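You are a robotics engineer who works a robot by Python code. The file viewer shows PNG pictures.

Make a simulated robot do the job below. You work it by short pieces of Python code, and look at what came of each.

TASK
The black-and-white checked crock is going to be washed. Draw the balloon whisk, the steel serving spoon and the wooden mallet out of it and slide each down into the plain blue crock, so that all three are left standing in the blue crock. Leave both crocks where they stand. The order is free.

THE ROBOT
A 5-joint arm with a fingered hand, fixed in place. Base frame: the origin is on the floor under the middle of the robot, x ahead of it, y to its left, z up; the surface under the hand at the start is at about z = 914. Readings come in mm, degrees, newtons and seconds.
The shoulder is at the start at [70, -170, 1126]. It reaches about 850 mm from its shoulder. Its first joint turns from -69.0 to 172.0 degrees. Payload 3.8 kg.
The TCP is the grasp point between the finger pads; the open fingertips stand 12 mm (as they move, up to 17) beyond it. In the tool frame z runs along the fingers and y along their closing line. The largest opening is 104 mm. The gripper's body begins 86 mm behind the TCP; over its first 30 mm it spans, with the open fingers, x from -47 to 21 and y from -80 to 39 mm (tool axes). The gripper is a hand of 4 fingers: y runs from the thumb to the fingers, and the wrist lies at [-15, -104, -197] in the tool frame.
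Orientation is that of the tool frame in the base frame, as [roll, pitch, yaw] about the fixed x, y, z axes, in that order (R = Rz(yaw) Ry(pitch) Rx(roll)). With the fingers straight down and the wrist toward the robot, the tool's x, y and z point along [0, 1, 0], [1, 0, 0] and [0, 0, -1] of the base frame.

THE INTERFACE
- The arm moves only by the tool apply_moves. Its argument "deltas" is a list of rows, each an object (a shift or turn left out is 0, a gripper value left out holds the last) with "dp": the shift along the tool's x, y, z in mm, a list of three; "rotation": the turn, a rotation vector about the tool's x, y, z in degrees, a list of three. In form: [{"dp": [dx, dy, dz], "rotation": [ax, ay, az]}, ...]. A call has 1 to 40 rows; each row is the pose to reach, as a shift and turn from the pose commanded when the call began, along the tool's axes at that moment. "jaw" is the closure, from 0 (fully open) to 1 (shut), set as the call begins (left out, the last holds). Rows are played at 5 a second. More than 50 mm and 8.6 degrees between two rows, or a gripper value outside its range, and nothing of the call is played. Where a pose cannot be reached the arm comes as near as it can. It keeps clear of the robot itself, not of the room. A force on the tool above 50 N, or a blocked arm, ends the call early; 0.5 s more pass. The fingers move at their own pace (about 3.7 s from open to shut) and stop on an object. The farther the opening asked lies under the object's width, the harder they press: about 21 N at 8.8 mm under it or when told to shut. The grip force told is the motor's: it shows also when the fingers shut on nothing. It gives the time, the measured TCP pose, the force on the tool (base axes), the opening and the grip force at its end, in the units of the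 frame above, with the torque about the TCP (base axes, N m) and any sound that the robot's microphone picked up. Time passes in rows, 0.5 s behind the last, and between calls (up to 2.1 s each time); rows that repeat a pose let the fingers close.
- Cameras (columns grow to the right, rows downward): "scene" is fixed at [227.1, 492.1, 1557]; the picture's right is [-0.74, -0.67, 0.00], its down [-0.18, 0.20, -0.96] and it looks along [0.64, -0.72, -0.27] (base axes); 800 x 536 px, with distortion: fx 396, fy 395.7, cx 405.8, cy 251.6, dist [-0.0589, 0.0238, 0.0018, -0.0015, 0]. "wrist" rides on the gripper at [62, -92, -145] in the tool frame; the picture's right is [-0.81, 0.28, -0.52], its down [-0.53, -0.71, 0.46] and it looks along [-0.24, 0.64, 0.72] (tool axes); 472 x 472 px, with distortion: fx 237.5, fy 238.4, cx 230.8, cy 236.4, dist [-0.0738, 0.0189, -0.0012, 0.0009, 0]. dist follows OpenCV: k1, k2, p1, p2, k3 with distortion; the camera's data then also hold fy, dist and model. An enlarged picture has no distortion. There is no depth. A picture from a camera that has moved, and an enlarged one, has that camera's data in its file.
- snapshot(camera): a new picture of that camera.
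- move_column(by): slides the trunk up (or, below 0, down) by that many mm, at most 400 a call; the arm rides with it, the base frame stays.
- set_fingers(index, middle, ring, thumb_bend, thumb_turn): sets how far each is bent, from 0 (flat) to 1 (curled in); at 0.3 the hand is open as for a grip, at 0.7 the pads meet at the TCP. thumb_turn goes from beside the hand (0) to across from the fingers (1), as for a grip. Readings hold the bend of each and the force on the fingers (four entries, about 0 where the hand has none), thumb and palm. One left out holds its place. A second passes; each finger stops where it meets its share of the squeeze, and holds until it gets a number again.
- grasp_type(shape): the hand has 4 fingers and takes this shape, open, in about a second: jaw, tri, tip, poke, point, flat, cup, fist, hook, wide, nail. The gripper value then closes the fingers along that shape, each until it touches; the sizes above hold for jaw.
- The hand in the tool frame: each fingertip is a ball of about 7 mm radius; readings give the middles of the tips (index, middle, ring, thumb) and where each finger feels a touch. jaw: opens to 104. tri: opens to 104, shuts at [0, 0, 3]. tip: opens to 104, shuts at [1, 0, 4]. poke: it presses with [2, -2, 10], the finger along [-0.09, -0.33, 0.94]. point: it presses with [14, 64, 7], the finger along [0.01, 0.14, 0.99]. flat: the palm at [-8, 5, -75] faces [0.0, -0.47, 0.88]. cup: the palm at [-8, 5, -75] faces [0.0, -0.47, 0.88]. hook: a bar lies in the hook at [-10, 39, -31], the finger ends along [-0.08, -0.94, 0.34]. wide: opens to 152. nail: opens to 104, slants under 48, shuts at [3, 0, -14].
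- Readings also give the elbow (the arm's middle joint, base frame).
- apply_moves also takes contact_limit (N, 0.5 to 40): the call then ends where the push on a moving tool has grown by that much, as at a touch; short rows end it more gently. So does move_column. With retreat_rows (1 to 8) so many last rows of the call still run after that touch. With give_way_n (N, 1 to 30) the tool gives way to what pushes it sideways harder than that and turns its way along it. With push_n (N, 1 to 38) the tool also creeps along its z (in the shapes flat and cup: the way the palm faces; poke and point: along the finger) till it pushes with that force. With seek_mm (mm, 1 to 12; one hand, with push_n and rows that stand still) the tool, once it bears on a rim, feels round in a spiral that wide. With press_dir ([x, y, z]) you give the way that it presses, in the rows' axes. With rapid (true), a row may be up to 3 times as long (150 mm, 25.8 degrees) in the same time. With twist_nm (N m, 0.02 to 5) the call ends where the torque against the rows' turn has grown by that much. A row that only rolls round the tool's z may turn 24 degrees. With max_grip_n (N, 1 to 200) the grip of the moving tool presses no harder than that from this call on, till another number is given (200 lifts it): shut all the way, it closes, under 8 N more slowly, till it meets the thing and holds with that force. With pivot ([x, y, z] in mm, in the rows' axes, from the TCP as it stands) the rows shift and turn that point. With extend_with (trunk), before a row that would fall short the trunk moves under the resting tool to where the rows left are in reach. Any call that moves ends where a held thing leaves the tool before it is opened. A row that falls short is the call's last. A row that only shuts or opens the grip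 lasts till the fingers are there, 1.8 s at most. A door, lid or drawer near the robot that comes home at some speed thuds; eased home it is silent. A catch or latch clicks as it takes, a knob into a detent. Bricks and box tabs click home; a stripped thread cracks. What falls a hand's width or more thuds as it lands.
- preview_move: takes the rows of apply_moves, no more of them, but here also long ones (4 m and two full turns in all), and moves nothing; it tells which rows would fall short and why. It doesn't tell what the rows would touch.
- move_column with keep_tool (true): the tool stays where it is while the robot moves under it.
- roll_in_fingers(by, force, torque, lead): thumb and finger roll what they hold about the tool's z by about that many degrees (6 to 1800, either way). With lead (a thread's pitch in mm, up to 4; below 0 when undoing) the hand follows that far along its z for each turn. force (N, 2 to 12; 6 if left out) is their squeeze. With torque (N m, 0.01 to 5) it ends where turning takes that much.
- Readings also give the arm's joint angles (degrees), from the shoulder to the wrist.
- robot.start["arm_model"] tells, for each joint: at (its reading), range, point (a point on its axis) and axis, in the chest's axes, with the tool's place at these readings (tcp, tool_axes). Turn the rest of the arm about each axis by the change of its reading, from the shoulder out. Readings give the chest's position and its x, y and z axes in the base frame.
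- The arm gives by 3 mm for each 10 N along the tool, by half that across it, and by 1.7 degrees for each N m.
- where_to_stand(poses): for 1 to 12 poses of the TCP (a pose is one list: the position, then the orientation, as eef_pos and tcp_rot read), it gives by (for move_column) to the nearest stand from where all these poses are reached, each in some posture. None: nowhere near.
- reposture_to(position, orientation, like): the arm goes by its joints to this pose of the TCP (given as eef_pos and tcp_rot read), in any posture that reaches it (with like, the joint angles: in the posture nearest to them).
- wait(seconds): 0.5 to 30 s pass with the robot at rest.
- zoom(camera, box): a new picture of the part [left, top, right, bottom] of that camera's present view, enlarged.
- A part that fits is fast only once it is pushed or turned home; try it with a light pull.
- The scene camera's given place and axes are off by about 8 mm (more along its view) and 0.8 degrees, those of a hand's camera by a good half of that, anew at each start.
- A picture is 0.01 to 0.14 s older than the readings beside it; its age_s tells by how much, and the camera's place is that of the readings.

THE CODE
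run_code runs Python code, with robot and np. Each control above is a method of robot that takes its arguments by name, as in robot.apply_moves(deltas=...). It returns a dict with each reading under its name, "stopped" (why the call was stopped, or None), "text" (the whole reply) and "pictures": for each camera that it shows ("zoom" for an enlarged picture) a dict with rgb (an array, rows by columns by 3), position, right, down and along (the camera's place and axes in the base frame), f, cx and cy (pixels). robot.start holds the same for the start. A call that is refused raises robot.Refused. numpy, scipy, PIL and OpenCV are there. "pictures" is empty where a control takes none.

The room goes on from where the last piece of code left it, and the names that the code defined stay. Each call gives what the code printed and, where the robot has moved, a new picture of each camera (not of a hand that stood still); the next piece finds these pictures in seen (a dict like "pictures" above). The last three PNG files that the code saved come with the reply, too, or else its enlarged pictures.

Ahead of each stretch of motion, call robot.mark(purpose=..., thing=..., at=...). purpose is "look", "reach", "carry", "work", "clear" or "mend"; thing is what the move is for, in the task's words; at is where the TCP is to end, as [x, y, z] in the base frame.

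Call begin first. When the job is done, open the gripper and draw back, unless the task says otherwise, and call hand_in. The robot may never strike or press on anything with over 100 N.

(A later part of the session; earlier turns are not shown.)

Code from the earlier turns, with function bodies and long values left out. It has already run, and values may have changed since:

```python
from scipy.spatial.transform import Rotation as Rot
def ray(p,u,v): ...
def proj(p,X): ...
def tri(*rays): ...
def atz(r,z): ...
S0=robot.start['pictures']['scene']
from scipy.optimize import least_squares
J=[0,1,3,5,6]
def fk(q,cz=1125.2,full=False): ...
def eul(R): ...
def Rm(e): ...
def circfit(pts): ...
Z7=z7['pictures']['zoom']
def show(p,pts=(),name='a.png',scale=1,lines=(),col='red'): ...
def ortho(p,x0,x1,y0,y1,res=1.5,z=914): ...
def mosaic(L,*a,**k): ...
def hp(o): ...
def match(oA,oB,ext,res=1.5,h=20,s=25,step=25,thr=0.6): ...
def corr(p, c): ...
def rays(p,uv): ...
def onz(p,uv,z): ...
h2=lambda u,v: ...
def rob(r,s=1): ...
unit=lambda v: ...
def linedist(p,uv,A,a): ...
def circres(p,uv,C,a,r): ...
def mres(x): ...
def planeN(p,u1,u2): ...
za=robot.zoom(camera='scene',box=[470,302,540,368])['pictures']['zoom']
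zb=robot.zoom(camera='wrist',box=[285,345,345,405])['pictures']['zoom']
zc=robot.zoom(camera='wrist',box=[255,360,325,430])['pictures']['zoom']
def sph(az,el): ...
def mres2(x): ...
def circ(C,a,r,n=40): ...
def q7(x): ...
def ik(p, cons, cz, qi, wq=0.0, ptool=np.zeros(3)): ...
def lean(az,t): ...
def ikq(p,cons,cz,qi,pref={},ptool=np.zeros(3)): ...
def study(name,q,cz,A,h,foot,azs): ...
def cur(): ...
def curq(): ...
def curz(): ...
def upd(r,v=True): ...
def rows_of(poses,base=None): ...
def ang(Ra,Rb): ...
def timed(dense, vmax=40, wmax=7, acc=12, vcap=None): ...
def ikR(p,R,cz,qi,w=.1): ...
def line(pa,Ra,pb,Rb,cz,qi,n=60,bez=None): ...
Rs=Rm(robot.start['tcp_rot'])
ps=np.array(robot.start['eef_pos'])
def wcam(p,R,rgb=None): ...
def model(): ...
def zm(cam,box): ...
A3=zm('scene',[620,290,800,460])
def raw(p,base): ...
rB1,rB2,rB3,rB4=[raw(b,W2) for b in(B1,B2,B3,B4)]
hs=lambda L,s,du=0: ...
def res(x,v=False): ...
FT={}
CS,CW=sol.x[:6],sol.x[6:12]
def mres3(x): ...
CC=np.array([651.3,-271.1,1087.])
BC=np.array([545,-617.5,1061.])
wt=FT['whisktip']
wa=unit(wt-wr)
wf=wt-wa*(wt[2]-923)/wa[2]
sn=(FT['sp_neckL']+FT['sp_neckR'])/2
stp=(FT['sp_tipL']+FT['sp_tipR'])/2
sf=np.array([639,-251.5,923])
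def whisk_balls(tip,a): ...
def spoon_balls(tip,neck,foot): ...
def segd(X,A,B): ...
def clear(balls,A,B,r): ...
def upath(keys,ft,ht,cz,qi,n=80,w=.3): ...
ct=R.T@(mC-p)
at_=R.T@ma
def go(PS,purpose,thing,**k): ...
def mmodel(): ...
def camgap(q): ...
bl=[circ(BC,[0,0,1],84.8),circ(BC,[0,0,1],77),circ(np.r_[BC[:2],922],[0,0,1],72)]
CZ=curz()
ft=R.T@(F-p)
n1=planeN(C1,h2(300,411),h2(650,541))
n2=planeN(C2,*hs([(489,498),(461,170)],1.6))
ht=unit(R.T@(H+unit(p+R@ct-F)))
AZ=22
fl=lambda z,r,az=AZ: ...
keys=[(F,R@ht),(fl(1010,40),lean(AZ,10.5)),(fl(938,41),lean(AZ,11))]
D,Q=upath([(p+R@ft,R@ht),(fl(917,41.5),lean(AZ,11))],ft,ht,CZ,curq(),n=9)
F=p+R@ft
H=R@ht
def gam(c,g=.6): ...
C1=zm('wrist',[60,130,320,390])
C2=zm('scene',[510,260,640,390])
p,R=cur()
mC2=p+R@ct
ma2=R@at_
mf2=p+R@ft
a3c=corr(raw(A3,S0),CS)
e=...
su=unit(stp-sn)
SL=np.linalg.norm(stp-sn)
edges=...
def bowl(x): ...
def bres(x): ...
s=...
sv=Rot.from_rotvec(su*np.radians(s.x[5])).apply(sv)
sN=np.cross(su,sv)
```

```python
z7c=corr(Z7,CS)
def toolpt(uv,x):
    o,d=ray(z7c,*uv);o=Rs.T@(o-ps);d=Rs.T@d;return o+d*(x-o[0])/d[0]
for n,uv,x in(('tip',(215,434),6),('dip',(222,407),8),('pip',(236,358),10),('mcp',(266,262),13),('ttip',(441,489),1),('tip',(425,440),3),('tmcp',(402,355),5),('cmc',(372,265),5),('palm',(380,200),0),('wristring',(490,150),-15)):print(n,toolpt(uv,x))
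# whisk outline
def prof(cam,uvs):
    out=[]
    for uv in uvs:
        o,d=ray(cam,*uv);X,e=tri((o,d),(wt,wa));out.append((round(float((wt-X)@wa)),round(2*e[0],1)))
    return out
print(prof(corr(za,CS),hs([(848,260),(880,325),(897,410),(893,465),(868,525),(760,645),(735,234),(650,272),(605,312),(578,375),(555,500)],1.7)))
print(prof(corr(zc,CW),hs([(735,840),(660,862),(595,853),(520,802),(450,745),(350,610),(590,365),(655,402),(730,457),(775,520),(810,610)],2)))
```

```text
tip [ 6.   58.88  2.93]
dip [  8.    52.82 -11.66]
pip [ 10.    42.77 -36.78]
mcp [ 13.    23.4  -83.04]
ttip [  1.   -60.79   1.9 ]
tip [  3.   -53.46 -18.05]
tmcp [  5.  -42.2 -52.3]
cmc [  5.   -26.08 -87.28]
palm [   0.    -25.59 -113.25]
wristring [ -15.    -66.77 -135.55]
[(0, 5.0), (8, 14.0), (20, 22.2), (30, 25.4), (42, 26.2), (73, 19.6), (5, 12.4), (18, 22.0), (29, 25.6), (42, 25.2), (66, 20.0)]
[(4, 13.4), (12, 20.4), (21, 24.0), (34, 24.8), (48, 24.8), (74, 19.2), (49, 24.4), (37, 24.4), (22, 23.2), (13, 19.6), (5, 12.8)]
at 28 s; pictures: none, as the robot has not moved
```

```python
def hand_balls(jaw,ring=None):
    B=[]
    def chain(pts,rs):
        for a,b,ra,rb in zip(pts,pts[1:],rs,rs[1:]):
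            for t in(0,.33,.66,1):B.append((np.array(a)*(1-t)+np.array(b)*t,ra*(1-t)+rb*t))
    for i,(xt,xk) in enumerate(((6,13),(-11,-11),(-28,-36))):
        j=jaw if (i<2 or ring is None) else ring
        chain([(xt,59-52*j,3.5),(xt+(xk-xt)*.25,53-35*j,-12+4*j),(xt+(xk-xt)*.55,43-8*j,-37+4*j),(xk,23,-80)],[7.5,9,11,14])
    chain([(0,-60+52*jaw,3),(3,-53+36*jaw,-18),(5,-42+18*jaw,-52),(5,-26,-87)],[8.5,11,14,20])
    for x in(8,-12,-32):chain([(x,20,-88),(x,-45,-125)],[16,22])
    B.append((np.array([-15,-67,-140.]),42));B.append((np.array([62,-92,-145.]),25))
    return np.array([b[0] for b in B]),np.array([b[1] for b in B])
def whisk_balls(tip,a):
    prof=[(10,11),(20,20),(30,25.5),(42,26),(55,24),(73,20),(90,16),(110,12),(130,8),(156,10),(175,10),(195,10),(215,10),(235,10),(255,10),(275,10)]
    return [(tip-a*s,r) for s,r in prof]
def spoon_balls2(neck,u,v,foot):
    B=[(foot+(neck-foot)*s,5) for s in np.linspace(0,1,18)];n=np.cross(u,v)
    for s in np.linspace(0,1,10):
        w=7.7-2.2*s+21*np.sin(np.pi*s)
        for t in np.linspace(-1,1,7):B.append((neck+90*s*u+t*w*v+np.sin(np.pi*s)*(5-9*t*t)*n,2.5))
    return B
def mallet_balls(C,a,F): return [(C+a*s,22) for s in np.linspace(-42,42,8)]+[(F+(C-F)*s,7) for s in np.linspace(0,1,20)]
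tongs=[(np.array([553,-672,925.])*(1-s)+np.array([555,-695,1085.])*s,12) for s in np.linspace(0,1,12)]
pot=[(np.array([383,-590,1155.])*(1-s)+np.array([206,-670,1085.])*s,25) for s in np.linspace(0,1,10)]+[(np.array([105,-715,1050.]),135)]
rims=[(x,5) for x in circ(CC,[0,0,1],63,50)]+[(x,5) for x in circ(BC-[0,0,4],[0,0,1],81,60)]
def gap(q,cz,jaw,obs,ring=None):
    p,R,pts=fk(q,cz,True);c,r=hand_balls(jaw,ring);c=p+c@R.T
    arm=np.array([pts[1]+(pts[3]-pts[1])*s for s in np.linspace(0,1,8)]+[pts[3]+(pts[5]-pts[3])*s for s in np.linspace(0,1,8)]+[pts[6]]);ra=np.r_[[60]*8,np.linspace(55,42,8),42]
    c=np.vstack([c,arm]);r=np.r_[r,ra]
    out={}
    for k,B in obs.items():
        o=np.array([b[0] for b in B]);ro=np.array([b[1] for b in B])
        out[k]=int((np.linalg.norm(c[:,None]-o[None],axis=2)-r[:,None]-ro[None]).min())
    return out
OBS=dict(spoon=spoon_balls2(sn,su,sv,sf),mallet=mallet_balls(mC2,ma2,mf2),tongs=tongs,pot=pot,rims=rims)
WL=np.linalg.norm(wt-wf);print(WL)
for g in (25,40,55):
    hw=np.array([np.cos(np.radians(g)),0,-np.sin(np.radians(g))])
    q,e,an=ik(wt-40*wa,[(hw,wa,.3)],CZ,[10,25,0,100,0,-20,90]);print('g',g,q[J].round(),an,fk(q,CZ)[1][:,1],gap(q,CZ,.25,OBS))
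    fw=-hw*(WL-40)
    for nm,F,H in (('out',CC+[-10,0,30],lean(185,12)),('over',fl(1085,30,115),lean(115,12)),('in115',fl(924,32,115),lean(115,13)),('in100',fl(924,32,100),lean(100,13)),('in130',fl(924,32,130),lean(130,13))):
        q,e,an=ik(F,[(hw,H,.3)],CZ,q,ptool=fw);print('   ',nm,q[J].round(),an,fk(q,CZ)[0].round(),fk(q,CZ)[1][:,1],gap(q,CZ,.25,OBS))
sg=sn+58*su+3*sN
qs=ikq(sg,[([0,-1,0],sN,.1)],CZ,[60,18,0,57,0,-105,73],ptool=np.array([-1,0,3.]));pp,RR=fk(qs,CZ);print('spoon',qs[J],RR.T@sN,RR.T@su,gap(qs,CZ,.5,OBS,0))
fs=RR.T@(sf-pp);hsn=RR.T@unit(sn-sf);ns=RR.T@sN
O2=dict(OBS);O2.pop('spoon');O2['whisk']=whisk_balls(fl(924,32,115)+WL*lean(115,13),lean(115,13))
for az in (175,190,205,220):
    q,e,an=ik(fl(924,42,az),[(hsn,lean(az,12),.3)],CZ,qs,ptool=fs);pp,RR=fk(q,CZ);n=-RR@ns;print(az,q[J].round(),an,pp.round(),'faces',np.degrees(np.arctan2(n[1],n[0]))%360,gap(q,CZ,.6,O2,0))
```

```text
286.6366521257034
g 25 [ -3.  30. 110. -18. 106.] [0.0] [ 0.62 -0.76  0.19] {'spoon': 41, 'mallet': 192, 'tongs': 335, 'pot': 184, 'rims': 35}
    out [ -3.  78. 122. -18. 152.] [8.5] [ 558. -291. 1348.] [ 0.76 -0.61  0.22] {'spoon': 175, 'mallet': 227, 'tongs': 378, 'pot': 154, 'rims': 231}
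    over [ -4.  83. 121. -86. 162.] [0.0] [ 511. -544. 1326.] [-0.26 -0.95  0.16] {'spoon': 238, 'mallet': 159, 'tongs': 232, 'pot': 135, 'rims': 237}
    in115 [-15.  76.  99. -36. 148.] [10.5] [ 553. -546. 1166.] [ 0.28 -0.95  0.14] {'spoon': 167, 'mallet': 23, 'tongs': 96, 'pot': 33, 'rims': 93}
    in100 [-21.  83.  77.  20. 141.] [0.0] [ 530. -531. 1164.] [ 0.79 -0.59  0.17] {'spoon': 197, 'mallet': 15, 'tongs': 106, 'pot': -3, 'rims': 83}
    in130 [-19.  79.  64.  43. 136.] [0.0] [ 489. -550. 1164.] [ 0.86 -0.47  0.21] {'spoon': 231, 'mallet': 53, 'tongs': 101, 'pot': -2, 'rims': 88}
g 40 [  1.  27. 119. -44.  96.] [0.0] [ 0.56 -0.81  0.16] {'spoon': 43, 'mallet': 199, 'tongs': 347, 'pot': 197, 'rims': 37}
    out [ -9.  99. 121. -17. 160.] [8.7] [ 559. -294. 1348.] [ 0.81 -0.53  0.24] {'spoon': 176, 'mallet': 239, 'tongs': 389, 'pot': 245, 'rims': 234}
    over [  20.   62.  118. -102.  124.] [0.0] [ 511. -544. 1326.] [-0.33 -0.93  0.15] {'spoon': 237, 'mallet': 158, 'tongs': 238, 'pot': 131, 'rims': 238}
    in115 [-19.  79. 110. -60. 152.] [2.4] [ 517. -544. 1166.] [ 0.07 -0.98  0.19] {'spoon': 180, 'mallet': 63, 'tongs': 110, 'pot': 25, 'rims': 87}
    in100 [-23.  85. 108. -50. 151.] [0.0] [ 530. -531. 1164.] [ 0.25 -0.94  0.22] {'spoon': 168, 'mallet': 39, 'tongs': 113, 'pot': 40, 'rims': 91}
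    in130 [-26.  86. 112. -67. 170.] [3.2] [ 497. -561. 1167.] [-0.08 -0.99  0.12] {'spoon': 201, 'mallet': 81, 'tongs': 110, 'pot': 2, 'rims': 79}
g 55 [  8.  23. 123. -67.  82.] [0.0] [ 0.54 -0.82  0.16] {'spoon': 45, 'mallet': 201, 'tongs': 356, 'pot': 223, 'rims': 40}
    out [  46.   19.  127. -113.   70.] [2.1] [ 584. -269. 1357.] [ 0.46 -0.88  0.12] {'spoon': 186, 'mallet': 268, 'tongs': 416, 'pot': 232, 'rims': 225}
    over [  34.   54.  112. -112.  101.] [0.0] [ 511. -544. 1326.] [-0.28 -0.95  0.16] {'spoon': 237, 'mallet': 158, 'tongs': 243, 'pot': 151, 'rims': 242}
    in115 [  4.  57. 111. -88. 119.] [0.0] [ 508. -538. 1164.] [-0.13 -0.97  0.19] {'spoon': 176, 'mallet': 77, 'tongs': 128, 'pot': 38, 'rims': 83}
    in100 [  9.  53. 108. -86. 107.] [0.0] [ 530. -531. 1164.] [-0.02 -0.98  0.22] {'spoon': 160, 'mallet': 50, 'tongs': 122, 'pot': 61, 'rims': 89}
    in130 [  2.  59. 112. -93. 130.] [0.0] [ 489. -550. 1164.] [-0.29 -0.95  0.13] {'spoon': 194, 'mallet': 84, 'tongs': 131, 'pot': 15, 'rims': 78}
spoon [  66.46   18.23   40.98 -104.1    64.28] [-0. -1. -0.] [ 0.05  0.   -1.  ] {'spoon': 19, 'mallet': 115, 'tongs': 286, 'pot': 259, 'rims': 37}
175 [  84.   47.    4. -110.  161.] [0.2] [ 453. -609. 1153.] faces 150.4391427291374 {'mallet': 119, 'tongs': 107, 'pot': -3, 'rims': 78, 'whisk': 48}
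190 [  74.   48.   17. -113.  141.] [0.7] [ 450. -633. 1152.] faces 170.2335452138703 {'mallet': 125, 'tongs': 99, 'pot': -14, 'rims': 79, 'whisk': 69}
205 [  64.   49.   33. -110.  111.] [0.0] [ 461. -657. 1153.] faces 203.5472451842175 {'mallet': 123, 'tongs': 90, 'pot': 25, 'rims': 79, 'whisk': 75}
220 [  64.   50.   32. -100.   89.] [0.0] [ 474. -678. 1153.] faces 226.6703567229881 {'mallet': 123, 'tongs': 82, 'pot': 71, 'rims': 79, 'whisk': 85}
at 28 s; pictures: none, as the robot has not moved
```

```python
g=50;hw=np.array([np.cos(np.radians(g)),0,-np.sin(np.radians(g))]);gw=np.array([-2,0,0.])
qw,e,an=ik(wt-42*wa,[(hw,wa,.3)],CZ,[10,25,0,100,0,-50,90],ptool=gw);pw,Rw=fk(qw,CZ);print(qw,pw,Rw)
fw=gw-hw*(WL-42)
keys=[(wf,wa),(wf+100*wa+[8,0,0],lean(186,17)),([630,-262,1110],lean(185,13)),([590,-380,1125],lean(160,12)),(fl(1088,32,100),lean(105,12)),(fl(924,34,100),lean(100,12))]
D,Q=upath(keys,fw,hw,CZ,qw)
for (pp,RR),q in list(zip(D,Q))[::7]: print(q[J].round(),pp.round(),(RR@hw),camgap(q))
OBS['whisk']=whisk_balls(wt,wa)
p,R=cur();ppre=pw-70*Rw[:,2]+[0,0,10]
qp=ikR(ppre,Rw,CZ,qw);ppre,Rpre=fk(qp,CZ)
D,Q=line(p,R,ppre,Rpre,CZ,curq(),n=80,bez=[p-150*R[:,2]+[0,0,40],ppre+[0,-60,110]])
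print()
for (pp,RR),q in list(zip(D,Q))[::4]+[(D[-1],Q[-1])]: print(q[J].round(),pp.round(),camgap(q),gap(q,CZ,.2,OBS))
```

```text
[  5.74  23.72   0.   121.91   0.   -59.64  86.65] [ 583.9  -260.42 1155.73] [[ 0.38  0.54  0.75]
 [ 0.41 -0.83  0.39]
 [ 0.83  0.16 -0.54]]
[  6.  24. 122. -60.  87.] [ 584. -260. 1156.] [-0.33 -0.03  0.94] 94
[ 13.  24. 131. -78.  88.] [ 570. -262. 1218.] [-0.31 -0.03  0.95] 94
[ 26.  22. 133. -97.  85.] [ 570. -264. 1285.] [-0.27 -0.03  0.96] 94
[  41.   20.  130. -110.   78.] [ 576. -266. 1348.] [-0.23 -0.02  0.97] 94
[  41.   24.  133. -113.   79.] [ 558. -289. 1359.] [-0.24  0.04  0.97] 94
[  37.   34.  137. -113.   84.] [ 533. -337. 1361.] [-0.25  0.14  0.96] 94
[  37.   41.  132. -113.   88.] [ 529. -392. 1360.] [-0.19  0.19  0.96] 94
[  38.   48.  120. -113.   96.] [ 529. -475. 1355.] [-0.12  0.16  0.98] 94
[  35.   53.  114. -108.   99.] [ 527. -525. 1341.] [-0.07  0.19  0.98] 94
[  31.   54.  112. -105.  101.] [ 529. -537. 1321.] [-0.05  0.2   0.98] 94
[ 22.  54. 112. -99. 107.] [ 531. -536. 1268.] [-0.04  0.2   0.98] 94
[ 10.  55. 110. -86. 113.] [ 532. -535. 1189.] [-0.04  0.2   0.98] 94

[ 59.  32.  49. -81. -57.] [ 621. -573. 1164.] 71 {'spoon': 131, 'mallet': 14, 'tongs': 130, 'pot': 163, 'rims': 79, 'whisk': 162}
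[ 61.  32.  50. -85. -52.] [ 625. -557. 1185.] 70 {'spoon': 131, 'mallet': 18, 'tongs': 156, 'pot': 170, 'rims': 104, 'whisk': 161}
[ 63.  31.  53. -88. -46.] [ 627. -541. 1203.] 69 {'spoon': 133, 'mallet': 28, 'tongs': 181, 'pot': 178, 'rims': 128, 'whisk': 163}
[ 63.  31.  56. -92. -41.] [ 627. -525. 1220.] 70 {'spoon': 137, 'mallet': 42, 'tongs': 204, 'pot': 187, 'rims': 148, 'whisk': 165}
[ 63.  30.  61. -96. -35.] [ 625. -508. 1234.] 71 {'spoon': 137, 'mallet': 57, 'tongs': 226, 'pot': 195, 'rims': 167, 'whisk': 168}
[ 62.  30.  66. -99. -28.] [ 622. -492. 1247.] 74 {'spoon': 137, 'mallet': 72, 'tongs': 240, 'pot': 202, 'rims': 184, 'whisk': 170}
[  60.   29.   72. -102.  -22.] [ 617. -476. 1257.] 77 {'spoon': 134, 'mallet': 86, 'tongs': 253, 'pot': 200, 'rims': 199, 'whisk': 172}
[  58.   29.   78. -105.  -15.] [ 611. -459. 1265.] 81 {'spoon': 131, 'mallet': 99, 'tongs': 266, 'pot': 198, 'rims': 202, 'whisk': 174}
[  56.   29.   85. -107.   -8.] [ 604. -443. 1272.] 85 {'spoon': 130, 'mallet': 112, 'tongs': 277, 'pot': 195, 'rims': 202, 'whisk': 164}
[  53.   29.   92. -109.   -0.] [ 596. -427. 1276.] 88 {'spoon': 129, 'mallet': 122, 'tongs': 288, 'pot': 192, 'rims': 199, 'whisk': 148}
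[  50.   29.   99. -110.    8.] [ 588. -412. 1279.] 91 {'spoon': 130, 'mallet': 132, 'tongs': 297, 'pot': 189, 'rims': 192, 'whisk': 133}
[  46.   29.  107. -110.   17.] [ 580. -397. 1279.] 93 {'spoon': 131, 'mallet': 141, 'tongs': 306, 'pot': 187, 'rims': 185, 'whisk': 118}
[  42.   30.  113. -110.   26.] [ 572. -382. 1278.] 94 {'spoon': 132, 'mallet': 150, 'tongs': 314, 'pot': 186, 'rims': 178, 'whisk': 104}
[  37.   31.  120. -107.   36.] [ 564. -367. 1275.] 94 {'spoon': 133, 'mallet': 158, 'tongs': 321, 'pot': 188, 'rims': 170, 'whisk': 90}
[  31.   32.  126. -103.   47.] [ 556. -354. 1269.] 94 {'spoon': 134, 'mallet': 164, 'tongs': 327, 'pot': 192, 'rims': 161, 'whisk': 76}
[ 24.  34. 131. -97.  59.] [ 549. -340. 1262.] 94 {'spoon': 135, 'mallet': 170, 'tongs': 332, 'pot': 189, 'rims': 153, 'whisk': 64}
[ 15.  38. 135. -86.  74.] [ 543. -328. 1253.] 94 {'spoon': 132, 'mallet': 175, 'tongs': 337, 'pot': 160, 'rims': 145, 'whisk': 54}
[  6.  43. 136. -75.  88.] [ 538. -316. 1242.] 94 {'spoon': 124, 'mallet': 179, 'tongs': 341, 'pot': 136, 'rims': 138, 'whisk': 48}
[  2.  44. 136. -70.  96.] [ 534. -305. 1230.] 94 {'spoon': 114, 'mallet': 184, 'tongs': 343, 'pot': 132, 'rims': 132, 'whisk': 45}
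[ -0.  42. 135. -67. 101.] [ 532. -295. 1215.] 94 {'spoon': 104, 'mallet': 189, 'tongs': 344, 'pot': 136, 'rims': 120, 'whisk': 43}
[ -1.  40. 135. -65. 103.] [ 532. -288. 1203.] 94 {'spoon': 96, 'mallet': 194, 'tongs': 345, 'pot': 142, 'rims': 104, 'whisk': 42}
at 28 s; pictures: none, as the robot has not moved
```

```python
p,R=cur();ppre=pw-42*Rw[:,2]+[0,0,28]
qp=ikR(ppre,Rw,CZ,qw);ppre,Rpre=fk(qp,CZ)
D,Q=line(p,R,ppre,Rpre,CZ,curq(),n=80,bez=[p-140*R[:,2]+[0,0,30],ppre+[0,-60,100]])
G=[gap(q,CZ,.2,OBS) for q in Q];print({k:min(x[k] for x in G) for k in OBS},Q.max(0),Q.min(0))
if min(min(x.values()) for x in G)>=12:
    go(timed(D,vmax=40,wmax=7.5,acc=10),'reach','balloon whisk')
    C1=zm('wrist',[60,130,360,430]);C2=zm('scene',[450,270,620,420])
    wm=lambda:[[wt,wf],circ(wt-42*wa,wa,25.5)]
    show(gam(C1,.8),[],'a.png',2,wm());show(C2,[],'b.png',1.6,wm())
```

```text
{'spoon': 84, 'mallet': 14, 'tongs': 130, 'pot': 163, 'rims': 79, 'whisk': 28} [ 62.85  33.5    0.   133.08   0.   -68.44  94.57] [   4.67   28.26    0.     48.84    0.   -108.01  -56.88]
time: 32.6
eef_pos: [553.4, -277.6, 1208.3]
tcp_rot: [159.9, -56.3, 47.1]
wrist_force: [-1.0, -0.6, -0.2]
ft_torque: [0.01, 0.01, 0.01]
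opening: 84.2
grip_force: 0.1
shape: jaw
bend: [0.38, 0.38, 0.38, 0.37, 0.99]
finger forces: [0.0, 0.0, 0.0, 0.0, 0.0, 0.1]
fingertips: [[6.5, 47.8, 4.5], [-9.6, 47.5, 3.6], [-27.4, 48.7, 0.6], [-0.5, -50.5, 2.7]]
joint angles: [4.9, 32.4, 0.0, 132.2, 0.0, -68.8, 94.9]
elbow: [124.8, -354.6, 1117.6]
joints allow a turn about the tool's z of: [0.0, -10.0]
trunk travel left (down, up): [-853.0, 87.0]
chest position: [1.5, -0.6, 1400.0]
chest axes: [[1.0, 0.0, -0.0001], [0.0, 1.0, 0.0001], [0.0001, -0.0001, 1.0]]
rows 23 miss [ 0.93 -0.9   1.96] 0.26
at 33 s; pictures: scene, wrist, a.png, b.png
```

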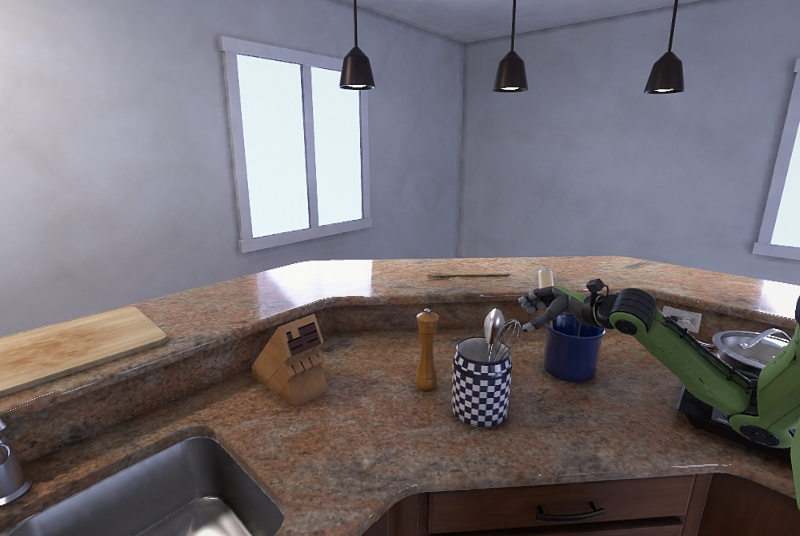

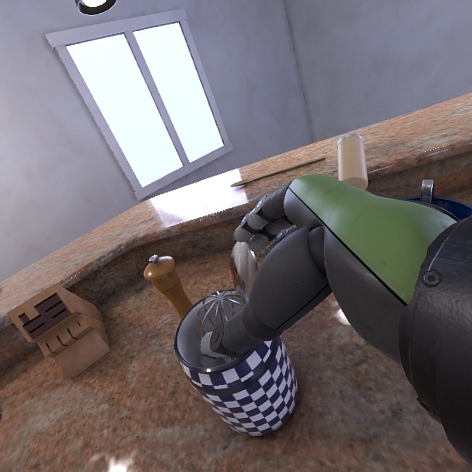

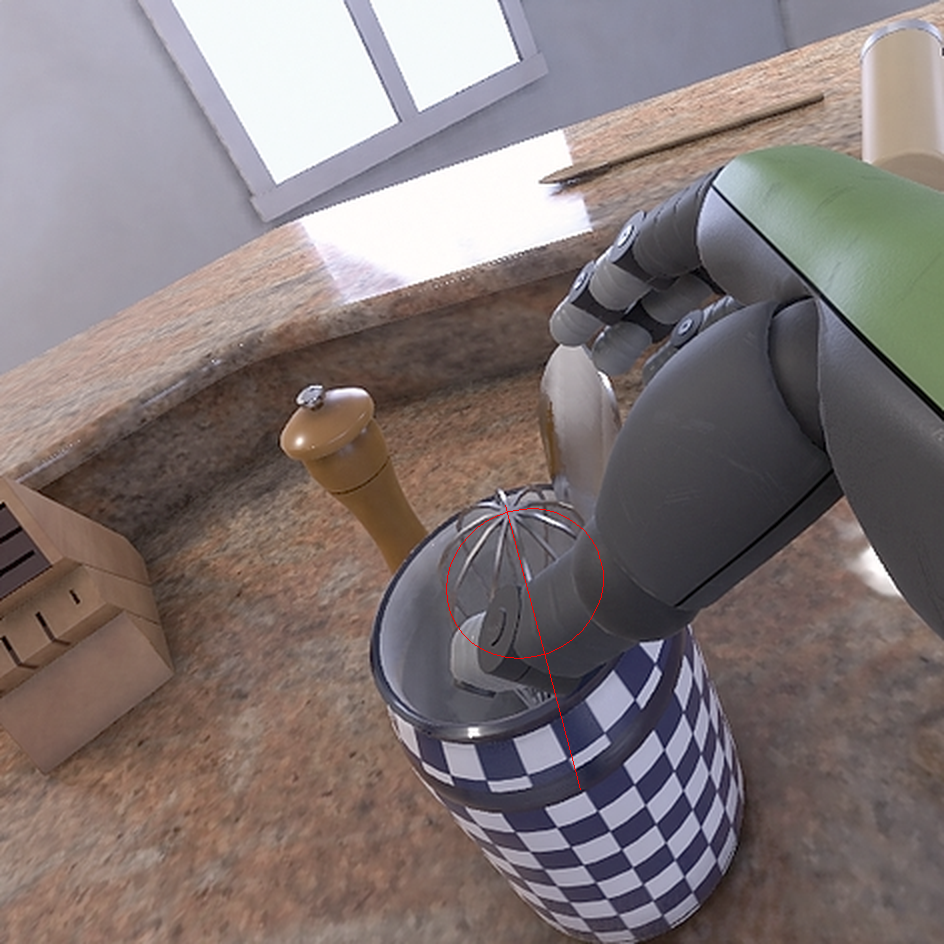

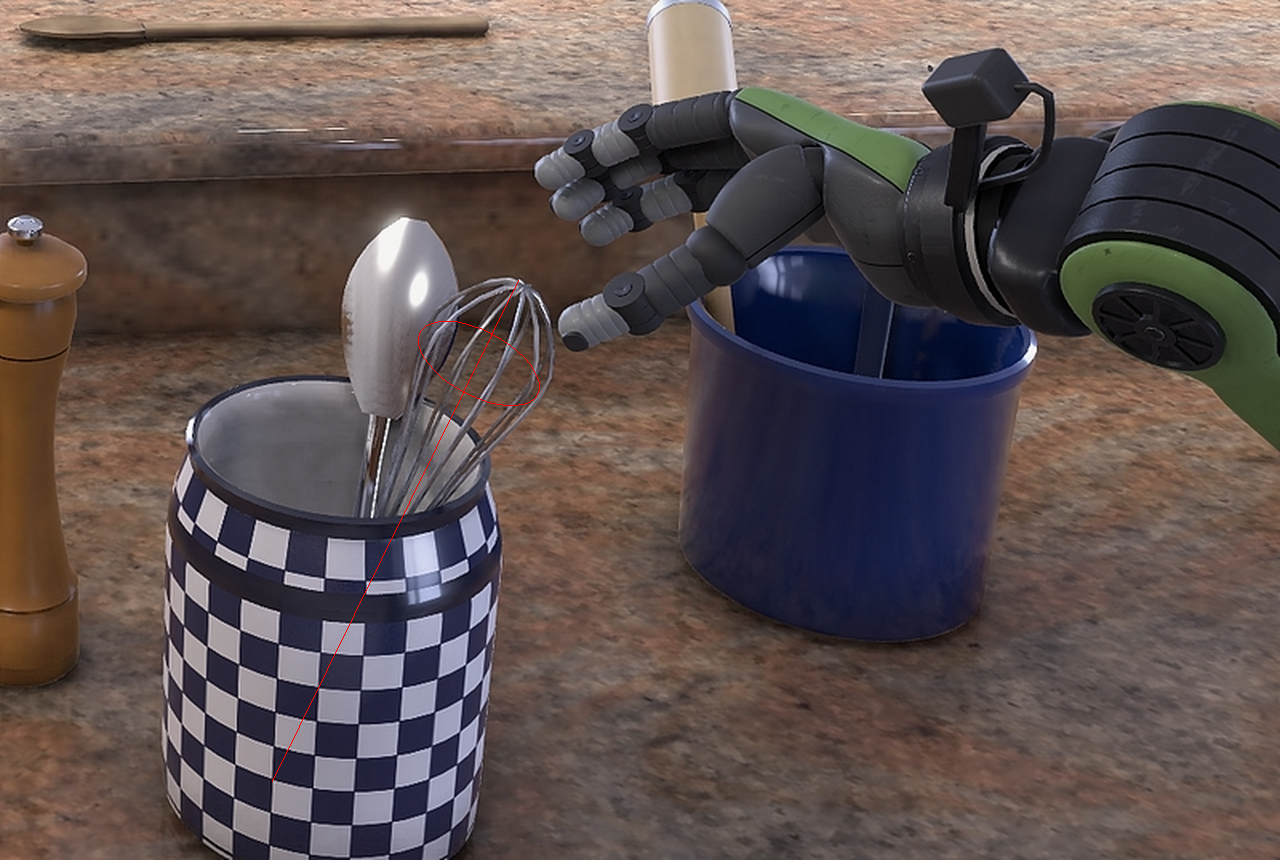

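```python
X,e=tri(ray(C1,*h2(508,508)),ray(C2,*hs([(523,286)],1.6)[0]));print(X,e,wt)
wt=X;wa=unit(wt-wf);CZ=curz()
qw,e,an=ik(wt-42*wa,[(hw,wa,.3)],CZ,qw,ptool=gw);pw,Rw=fk(qw,CZ)
D,Q=line(*cur(),pw,Rw,CZ,curq(),n=30)
go(timed(D,vmax=18,wmax=4,acc=6),'reach','balloon whisk',jaw=0.28)
p,R=cur();d=R.T@(wt-42*wa-p);print(d)
if np.linalg.norm(d-gw)<4:
    r=upd(robot.apply_moves(deltas=[{}]*2,jaw=0.68))
p,R=cur()
C1=zm('wrist',[140,190,330,380]);C2=zm('scene',[450,290,570,390])
show(gam(C1,.8),[],'a.png',2,wm());show(C2,[],'b.png',1.6,wm())
```

```text
[ 567.92 -262.66 1192.63] [0.7, 0.7] [ 569.42 -262.67 1193.75]
time: 34.5
eef_pos: [582.4, -258.6, 1154.4]
tcp_rot: [163.7, -56.3, 47.1]
wrist_force: [-0.5, 0.0, -0.5]
ft_torque: [-0.01, -0.05, 0.04]
opening: 75.6
grip_force: 0.1
shape: jaw
bend: [0.41, 0.41, 0.41, 0.41, 0.99]
finger forces: [0.0, 0.1, 0.0, 0.0, 0.1, 0.0]
fingertips: [[5.7, 44.8, 3.9], [-11.4, 45.5, 4.1], [-27.1, 44.7, 0.1], [0.3, -44.9, 3.2]]
joint angles: [5.0, 23.9, 0.0, 122.1, 0.0, -58.8, 87.1]
elbow: [125.8, -305.2, 1095.1]
joints allow a turn about the tool's z of: [20.0, -10.0]
trunk travel left (down, up): [-853.0, 87.0]
chest position: [1.5, -0.7, 1400.0]
chest axes: [[1.0, 0.0, 0.0], [0.0, 1.0, 0.0002], [0.0, -0.0002, 1.0]]
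rows 7 miss [-0.23  1.8  -0.31] 0.4
[-2.39  1.67 -0.7 ]
time: 36.2
eef_pos: [582.7, -258.9, 1154.6]
tcp_rot: [163.8, -56.2, 47.0]
wrist_force: [1.1, -1.0, 0.0]
mean force: [-0.07, -0.05, 0.03]
ft_torque: [0.01, 0.03, 0.02]
opening: 36.2
grip_force: 7.2
shape: jaw
bend: [0.58, 0.55, 0.59, 0.55, 1.0]
finger forces: [3.4, 4.4, 1.3, 0.0, 8.5, 0.0]
fingertips: [[6.6, 22.9, 3.9], [-10.9, 26.2, 3.7], [-28.3, 21.5, -0.2], [0.0, -28.2, 2.9]]
touch: [[4.9, 18.8, 1.6], [-10.9, 21.3, 4.1], [-24.4, 17.5, 1.6], [-0.3, -22.9, 1.6]]
joint angles: [5.1, 23.9, 0.0, 122.1, 0.0, -58.9, 87.1]
elbow: [125.8, -305.2, 1095.1]
joints allow a turn about the tool's z of: [20.0, -10.0]
trunk travel left (down, up): [-853.0, 87.0]
chest position: [1.6, -0.8, 1400.0]
chest axes: [[1.0, 0.0, -0.0002], [0.0, 1.0, 0.0003], [0.0002, -0.0003, 1.0]]
at 36 s; pictures: scene, wrist, a.png, b.png
```

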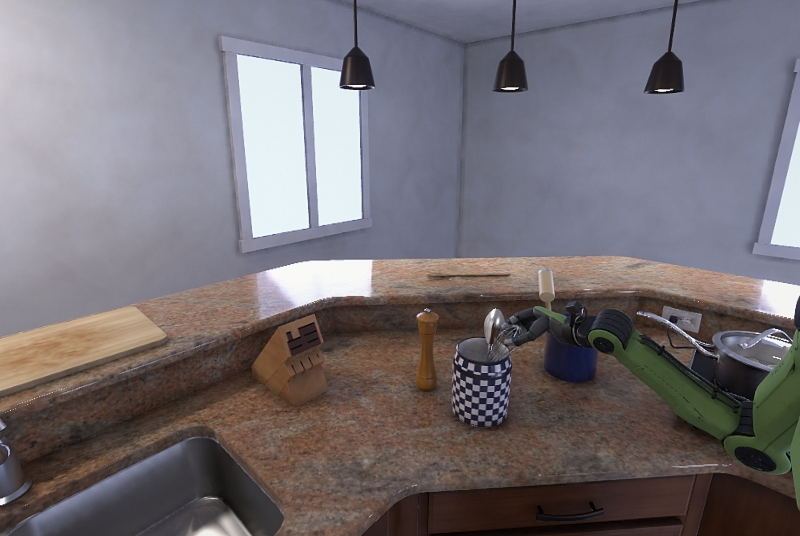

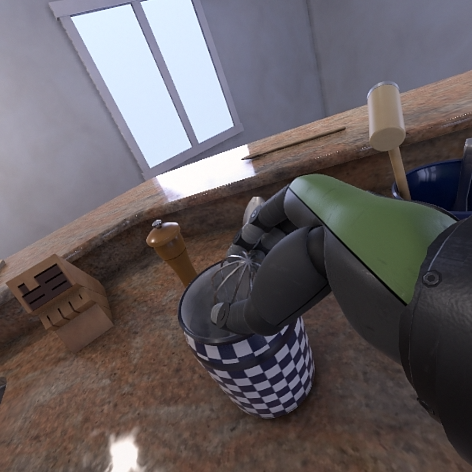

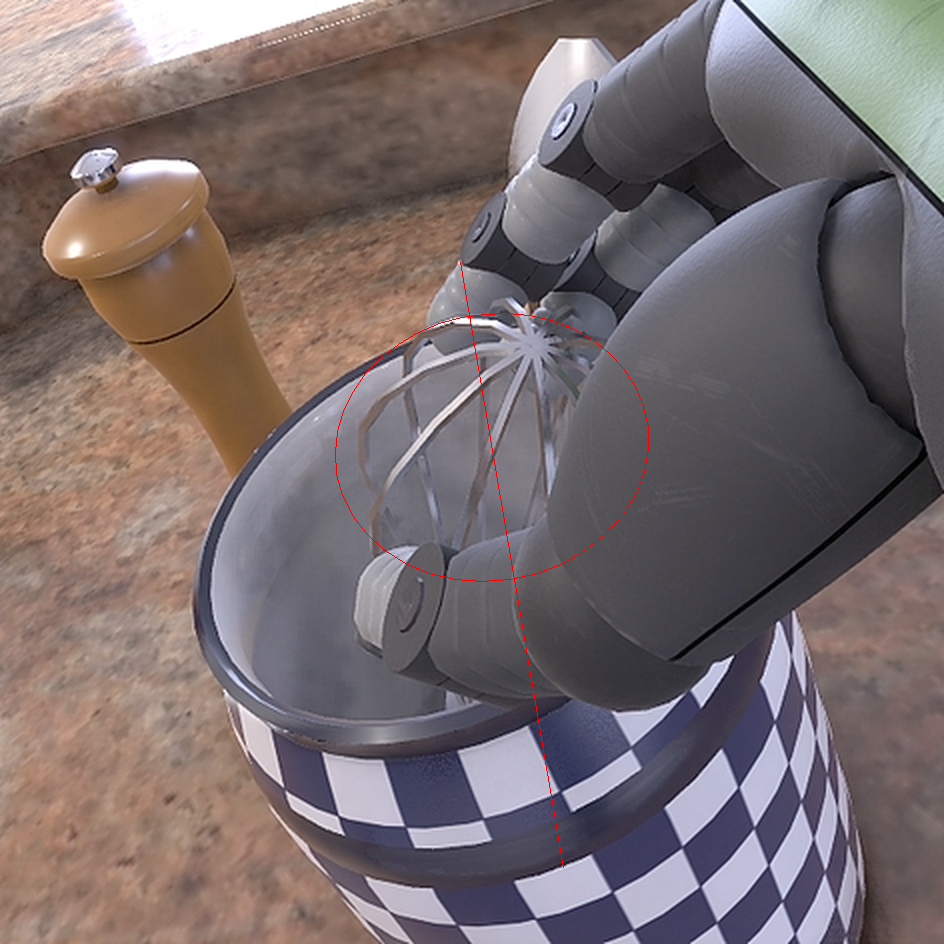

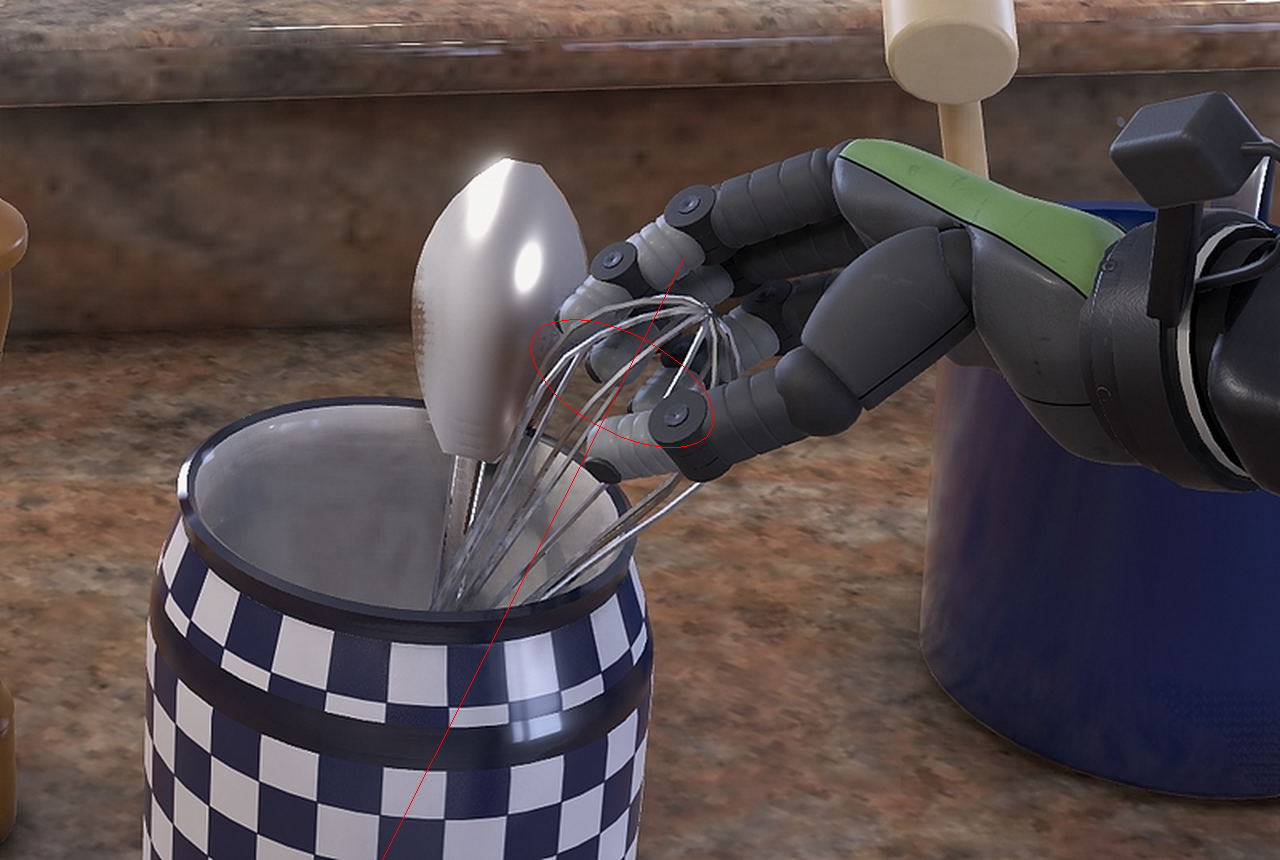

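```python
X,e=tri(ray(C1,*h2(533,345)),ray(C2,*hs([(709,311)],1.6)[0]));print(X,e)
n1=planeN(C1,h2(533,345),h2(457,712));n2=planeN(C2,*hs([(709,311),(476,603)],1.6))
H=unit(np.cross(n1,n2));H*=np.sign(H[2]);print(H,n1@n2,X-WL*H,np.linalg.norm((X-WL*H-CC)[:2]),np.degrees(np.arccos(H[2])))
p,R=cur();print(R.T@H,R.T@(X-p),R.T@(X-42*H-p))
C3=zm('wrist',[185,280,285,380]);show(gam(C3,.6),[X-156*H],'a.png',2,[[X,X-WL*H],[sn,sf]])
```

```text
[ 560.76 -264.56 1179.38] [0.0, 0.0]
[-0.47 -0.15  0.87] 0.8711098279500015 [ 694.21 -220.72  929.52] 66.17673520133397 29.3438479768033
[ 0.49  0.01 -0.87] [  9.96  -3.42 -31.88] [-10.43  -3.76   4.84]
at 36 s; pictures: a.png
```

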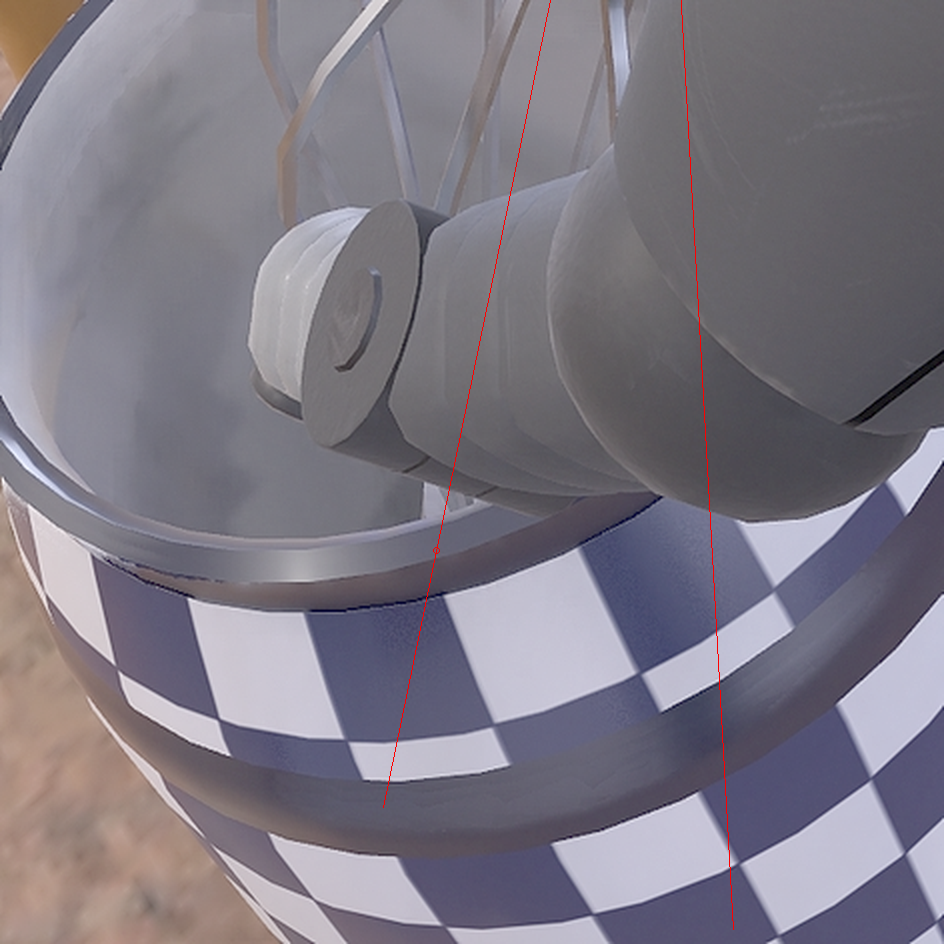

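```python
wt=X;wf=np.array([691,-227,926.]);wa=unit(wt-wf);wf=wt-WL*wa
p,R=cur();CZ=curz();hw=R.T@wa;fw=R.T@(wf-p)
O3={k:v for k,v in OBS.items() if k!='whisk'}
keys=[(wf,wa),([673,-237,985],lean(195,24)),([655,-248,1060],lean(192,20)),([640,-260,1118],lean(186,19)),([610,-340,1132],lean(170,18)),([570,-500,1122],lean(130,17)),(fl(1092,22,100),lean(110,15))]
D,Q=upath(keys,fw,hw,CZ,curq(),n=120)
for (pp,RR),q in list(zip(D,Q))[::7]: 
    F=pp+RR@fw;H=RR@hw;wb=whisk_balls(F+WL*H,H)
    cl={k:int(min(np.linalg.norm(c-o)-r-ro for c,r in wb for o,ro in O3[k])) for k in('spoon','rims','mallet')}
    print(q[J].round(),pp.round(),F.round(),H,cl,gap(q,CZ,.7,O3))
PS=timed(D,vmax=30,wmax=5,acc=5,vcap=np.interp(np.arange(120),[0,20,45,70],[11,16,22,30]));print(len(PS),robot.preview_move(deltas=rows_of(PS))['text'])
```

```text
[  5.  24. 122. -59.  87.] [ 583. -259. 1155.] [ 691. -227.  927.] [-0.45 -0.13  0.88] {'spoon': 27, 'rims': -4, 'mallet': 246} {'spoon': 64, 'mallet': 206, 'tongs': 356, 'pot': 216, 'rims': 33}
[ 11.  23. 126. -72.  87.] [ 582. -261. 1189.] [ 681. -232.  957.] [-0.42 -0.12  0.9 ] {'spoon': 30, 'rims': 11, 'mallet': 245} {'spoon': 80, 'mallet': 208, 'tongs': 366, 'pot': 222, 'rims': 68}
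[ 18.  22. 129. -84.  85.] [ 580. -263. 1224.] [ 672. -237.  988.] [-0.39 -0.1   0.91] {'spoon': 31, 'rims': 16, 'mallet': 248} {'spoon': 99, 'mallet': 215, 'tongs': 377, 'pot': 234, 'rims': 102}
[ 25.  21. 130. -94.  82.] [ 580. -265. 1259.] [ 664. -242. 1020.] [-0.36 -0.09  0.93] {'spoon': 35, 'rims': 22, 'mallet': 255} {'spoon': 120, 'mallet': 227, 'tongs': 390, 'pot': 248, 'rims': 137}
[  32.   21.  130. -103.   79.] [ 579. -265. 1293.] [ 657. -247. 1052.] [-0.34 -0.08  0.94] {'spoon': 42, 'rims': 25, 'mallet': 264} {'spoon': 144, 'mallet': 242, 'tongs': 406, 'pot': 238, 'rims': 172}
[  39.   20.  131. -110.   76.] [ 573. -266. 1330.] [ 649. -252. 1087.] [-0.33 -0.06  0.94] {'spoon': 52, 'rims': 30, 'mallet': 263} {'spoon': 175, 'mallet': 264, 'tongs': 420, 'pot': 231, 'rims': 209}
[  42.   20.  135. -113.   70.] [ 556. -258. 1357.] [ 641. -259. 1117.] [-0.36  0.    0.93] {'spoon': 61, 'rims': 45, 'mallet': 261} {'spoon': 208, 'mallet': 292, 'tongs': 417, 'pot': 230, 'rims': 234}
[  39.   22.  140. -113.   70.] [ 536. -263. 1361.] [ 630. -280. 1125.] [-0.4   0.06  0.91] {'spoon': 50, 'rims': 45, 'mallet': 242} {'spoon': 221, 'mallet': 296, 'tongs': 411, 'pot': 220, 'rims': 245}
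[  39.   25.  142. -113.   65.] [ 526. -272. 1364.] [ 618. -315. 1131.] [-0.39  0.16  0.91] {'spoon': 32, 'rims': 39, 'mallet': 207} {'spoon': 228, 'mallet': 295, 'tongs': 405, 'pot': 210, 'rims': 253}
[  38.   28.  142. -113.   63.] [ 522. -289. 1363.] [ 608. -349. 1132.] [-0.37  0.23  0.9 ] {'spoon': 24, 'rims': 45, 'mallet': 174} {'spoon': 230, 'mallet': 285, 'tongs': 397, 'pot': 198, 'rims': 261}
[  36.   33.  142. -113.   69.] [ 515. -316. 1362.] [ 599. -380. 1131.] [-0.36  0.25  0.9 ] {'spoon': 38, 'rims': 63, 'mallet': 144} {'spoon': 232, 'mallet': 268, 'tongs': 387, 'pot': 180, 'rims': 263}
[  35.   38.  141. -113.   75.] [ 511. -344. 1361.] [ 592. -411. 1130.] [-0.35  0.26  0.9 ] {'spoon': 63, 'rims': 88, 'mallet': 114} {'spoon': 235, 'mallet': 251, 'tongs': 382, 'pot': 168, 'rims': 265}
[  36.   40.  137. -113.   74.] [ 518. -369. 1361.] [ 584. -443. 1127.] [-0.29  0.29  0.91] {'spoon': 91, 'rims': 114, 'mallet': 85} {'spoon': 229, 'mallet': 236, 'tongs': 378, 'pot': 162, 'rims': 265}
[  38.   42.  131. -113.   74.] [ 525. -398. 1362.] [ 577. -474. 1125.] [-0.23  0.3   0.92] {'spoon': 120, 'rims': 89, 'mallet': 58} {'spoon': 224, 'mallet': 219, 'tongs': 357, 'pot': 157, 'rims': 265}
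[  40.   44.  125. -113.   75.] [ 531. -433. 1362.] [ 569. -505. 1121.] [-0.18  0.29  0.94] {'spoon': 148, 'rims': 68, 'mallet': 37} {'spoon': 226, 'mallet': 204, 'tongs': 334, 'pot': 154, 'rims': 267}
[  41.   47.  119. -113.   80.] [ 531. -473. 1359.] [ 560. -536. 1114.] [-0.14  0.26  0.96] {'spoon': 178, 'rims': 53, 'mallet': 28} {'spoon': 235, 'mallet': 190, 'tongs': 308, 'pot': 152, 'rims': 272}
[  39.   50.  114. -112.   86.] [ 527. -508. 1351.] [ 551. -566. 1104.] [-0.12  0.24  0.96] {'spoon': 207, 'rims': 49, 'mallet': 33} {'spoon': 245, 'mallet': 179, 'tongs': 283, 'pot': 152, 'rims': 266}
[  38.   52.  110. -109.   88.] [ 526. -538. 1339.] [ 541. -596. 1092.] [-0.09  0.24  0.97] {'spoon': 234, 'rims': 57, 'mallet': 47} {'spoon': 253, 'mallet': 165, 'tongs': 260, 'pot': 153, 'rims': 255}
33 every row is in reach
fingertips at the last pose, as now bent (base frame): [[531.0, -562.0, 1344.0], [517.0, -565.0, 1335.0], [501.0, -560.0, 1327.0], [532.0, -513.0, 1330.0]]
at 36 s; pictures: scene, wrist
```

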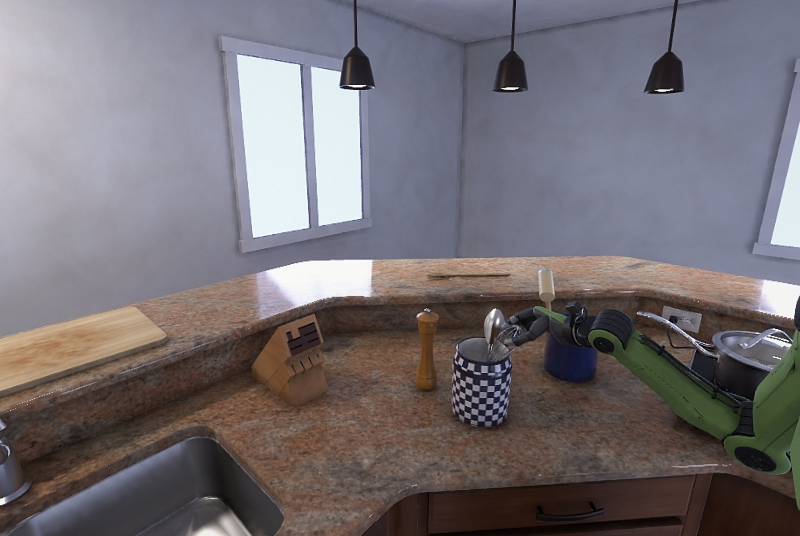

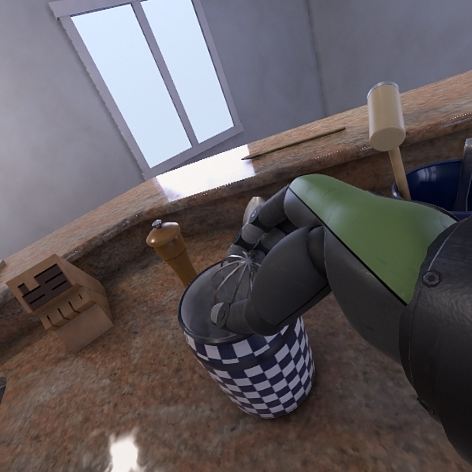

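```python
keys=[(wf,wa),([673,-237,985],lean(195,24)),([660,-248,1060],lean(192,19)),([652,-256,1118],lean(188,17))]
D,Q=upath(keys,fw,hw,CZ,curq(),n=60);print(Q[-1],D[-1][0],D[-1][1]@hw)
PS=timed(D,vmax=24,wmax=5,acc=4,vcap=np.interp(np.arange(60),[0,20,40],[10,16,24]))
go(PS,'carry','balloon whisk',jaw=0.73)
def wmodel():
    p,R=cur();F=p+R@fw;H=R@hw
    return [[F,F+WL*H],circ(F+(WL-42)*H,H,25.5)]
C1=zm('wrist',[120,210,340,430]);C2=zm('scene',[430,220,590,380])
show(gam(C1,.7),[],'a.png',2,wmodel());show(C2,[],'b.png',1.6,wmodel())
```

```text
[  45.72   18.07    0.    128.2     0.   -113.     67.76] [ 580.37 -257.98 1361.88] [-0.31 -0.01  0.95]
time: 40.8
eef_pos: [580.0, -258.2, 1361.1]
tcp_rot: [167.1, -46.0, 39.1]
wrist_force: [0.1, -0.3, -0.6]
ft_torque: [-0.03, -0.01, -0.01]
opening: 34.5
grip_force: 14.9
shape: jaw
bend: [0.59, 0.56, 0.6, 0.55, 1.0]
finger forces: [6.9, 7.2, 1.9, 0.1, 14.9, 0.0]
fingertips: [[7.2, 22.7, 2.7], [-11.0, 25.6, 3.4], [-27.0, 21.1, -0.2], [0.0, -28.2, 2.9]]
touch: [[5.4, 18.1, 2.4], [-9.7, 21.5, 3.9], [-23.3, 17.2, 2.4], [-0.1, -23.1, 1.9]]
joint angles: [45.3, 18.2, 0.0, 128.6, 0.0, -112.6, 67.9]
elbow: [319.6, -274.0, 1193.9]
joints allow a turn about the tool's z of: [0.0, 0.0]
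trunk travel left (down, up): [-853.0, 87.0]
chest position: [1.6, -0.7, 1400.0]
chest axes: [[1.0, 0.0, -0.0001], [0.0, 1.0, 0.0002], [0.0001, -0.0002, 1.0]]
rows 17 miss [-0.37 -0.22 -0.78] 0.37
at 41 s; pictures: scene, wrist, a.png, b.png
```

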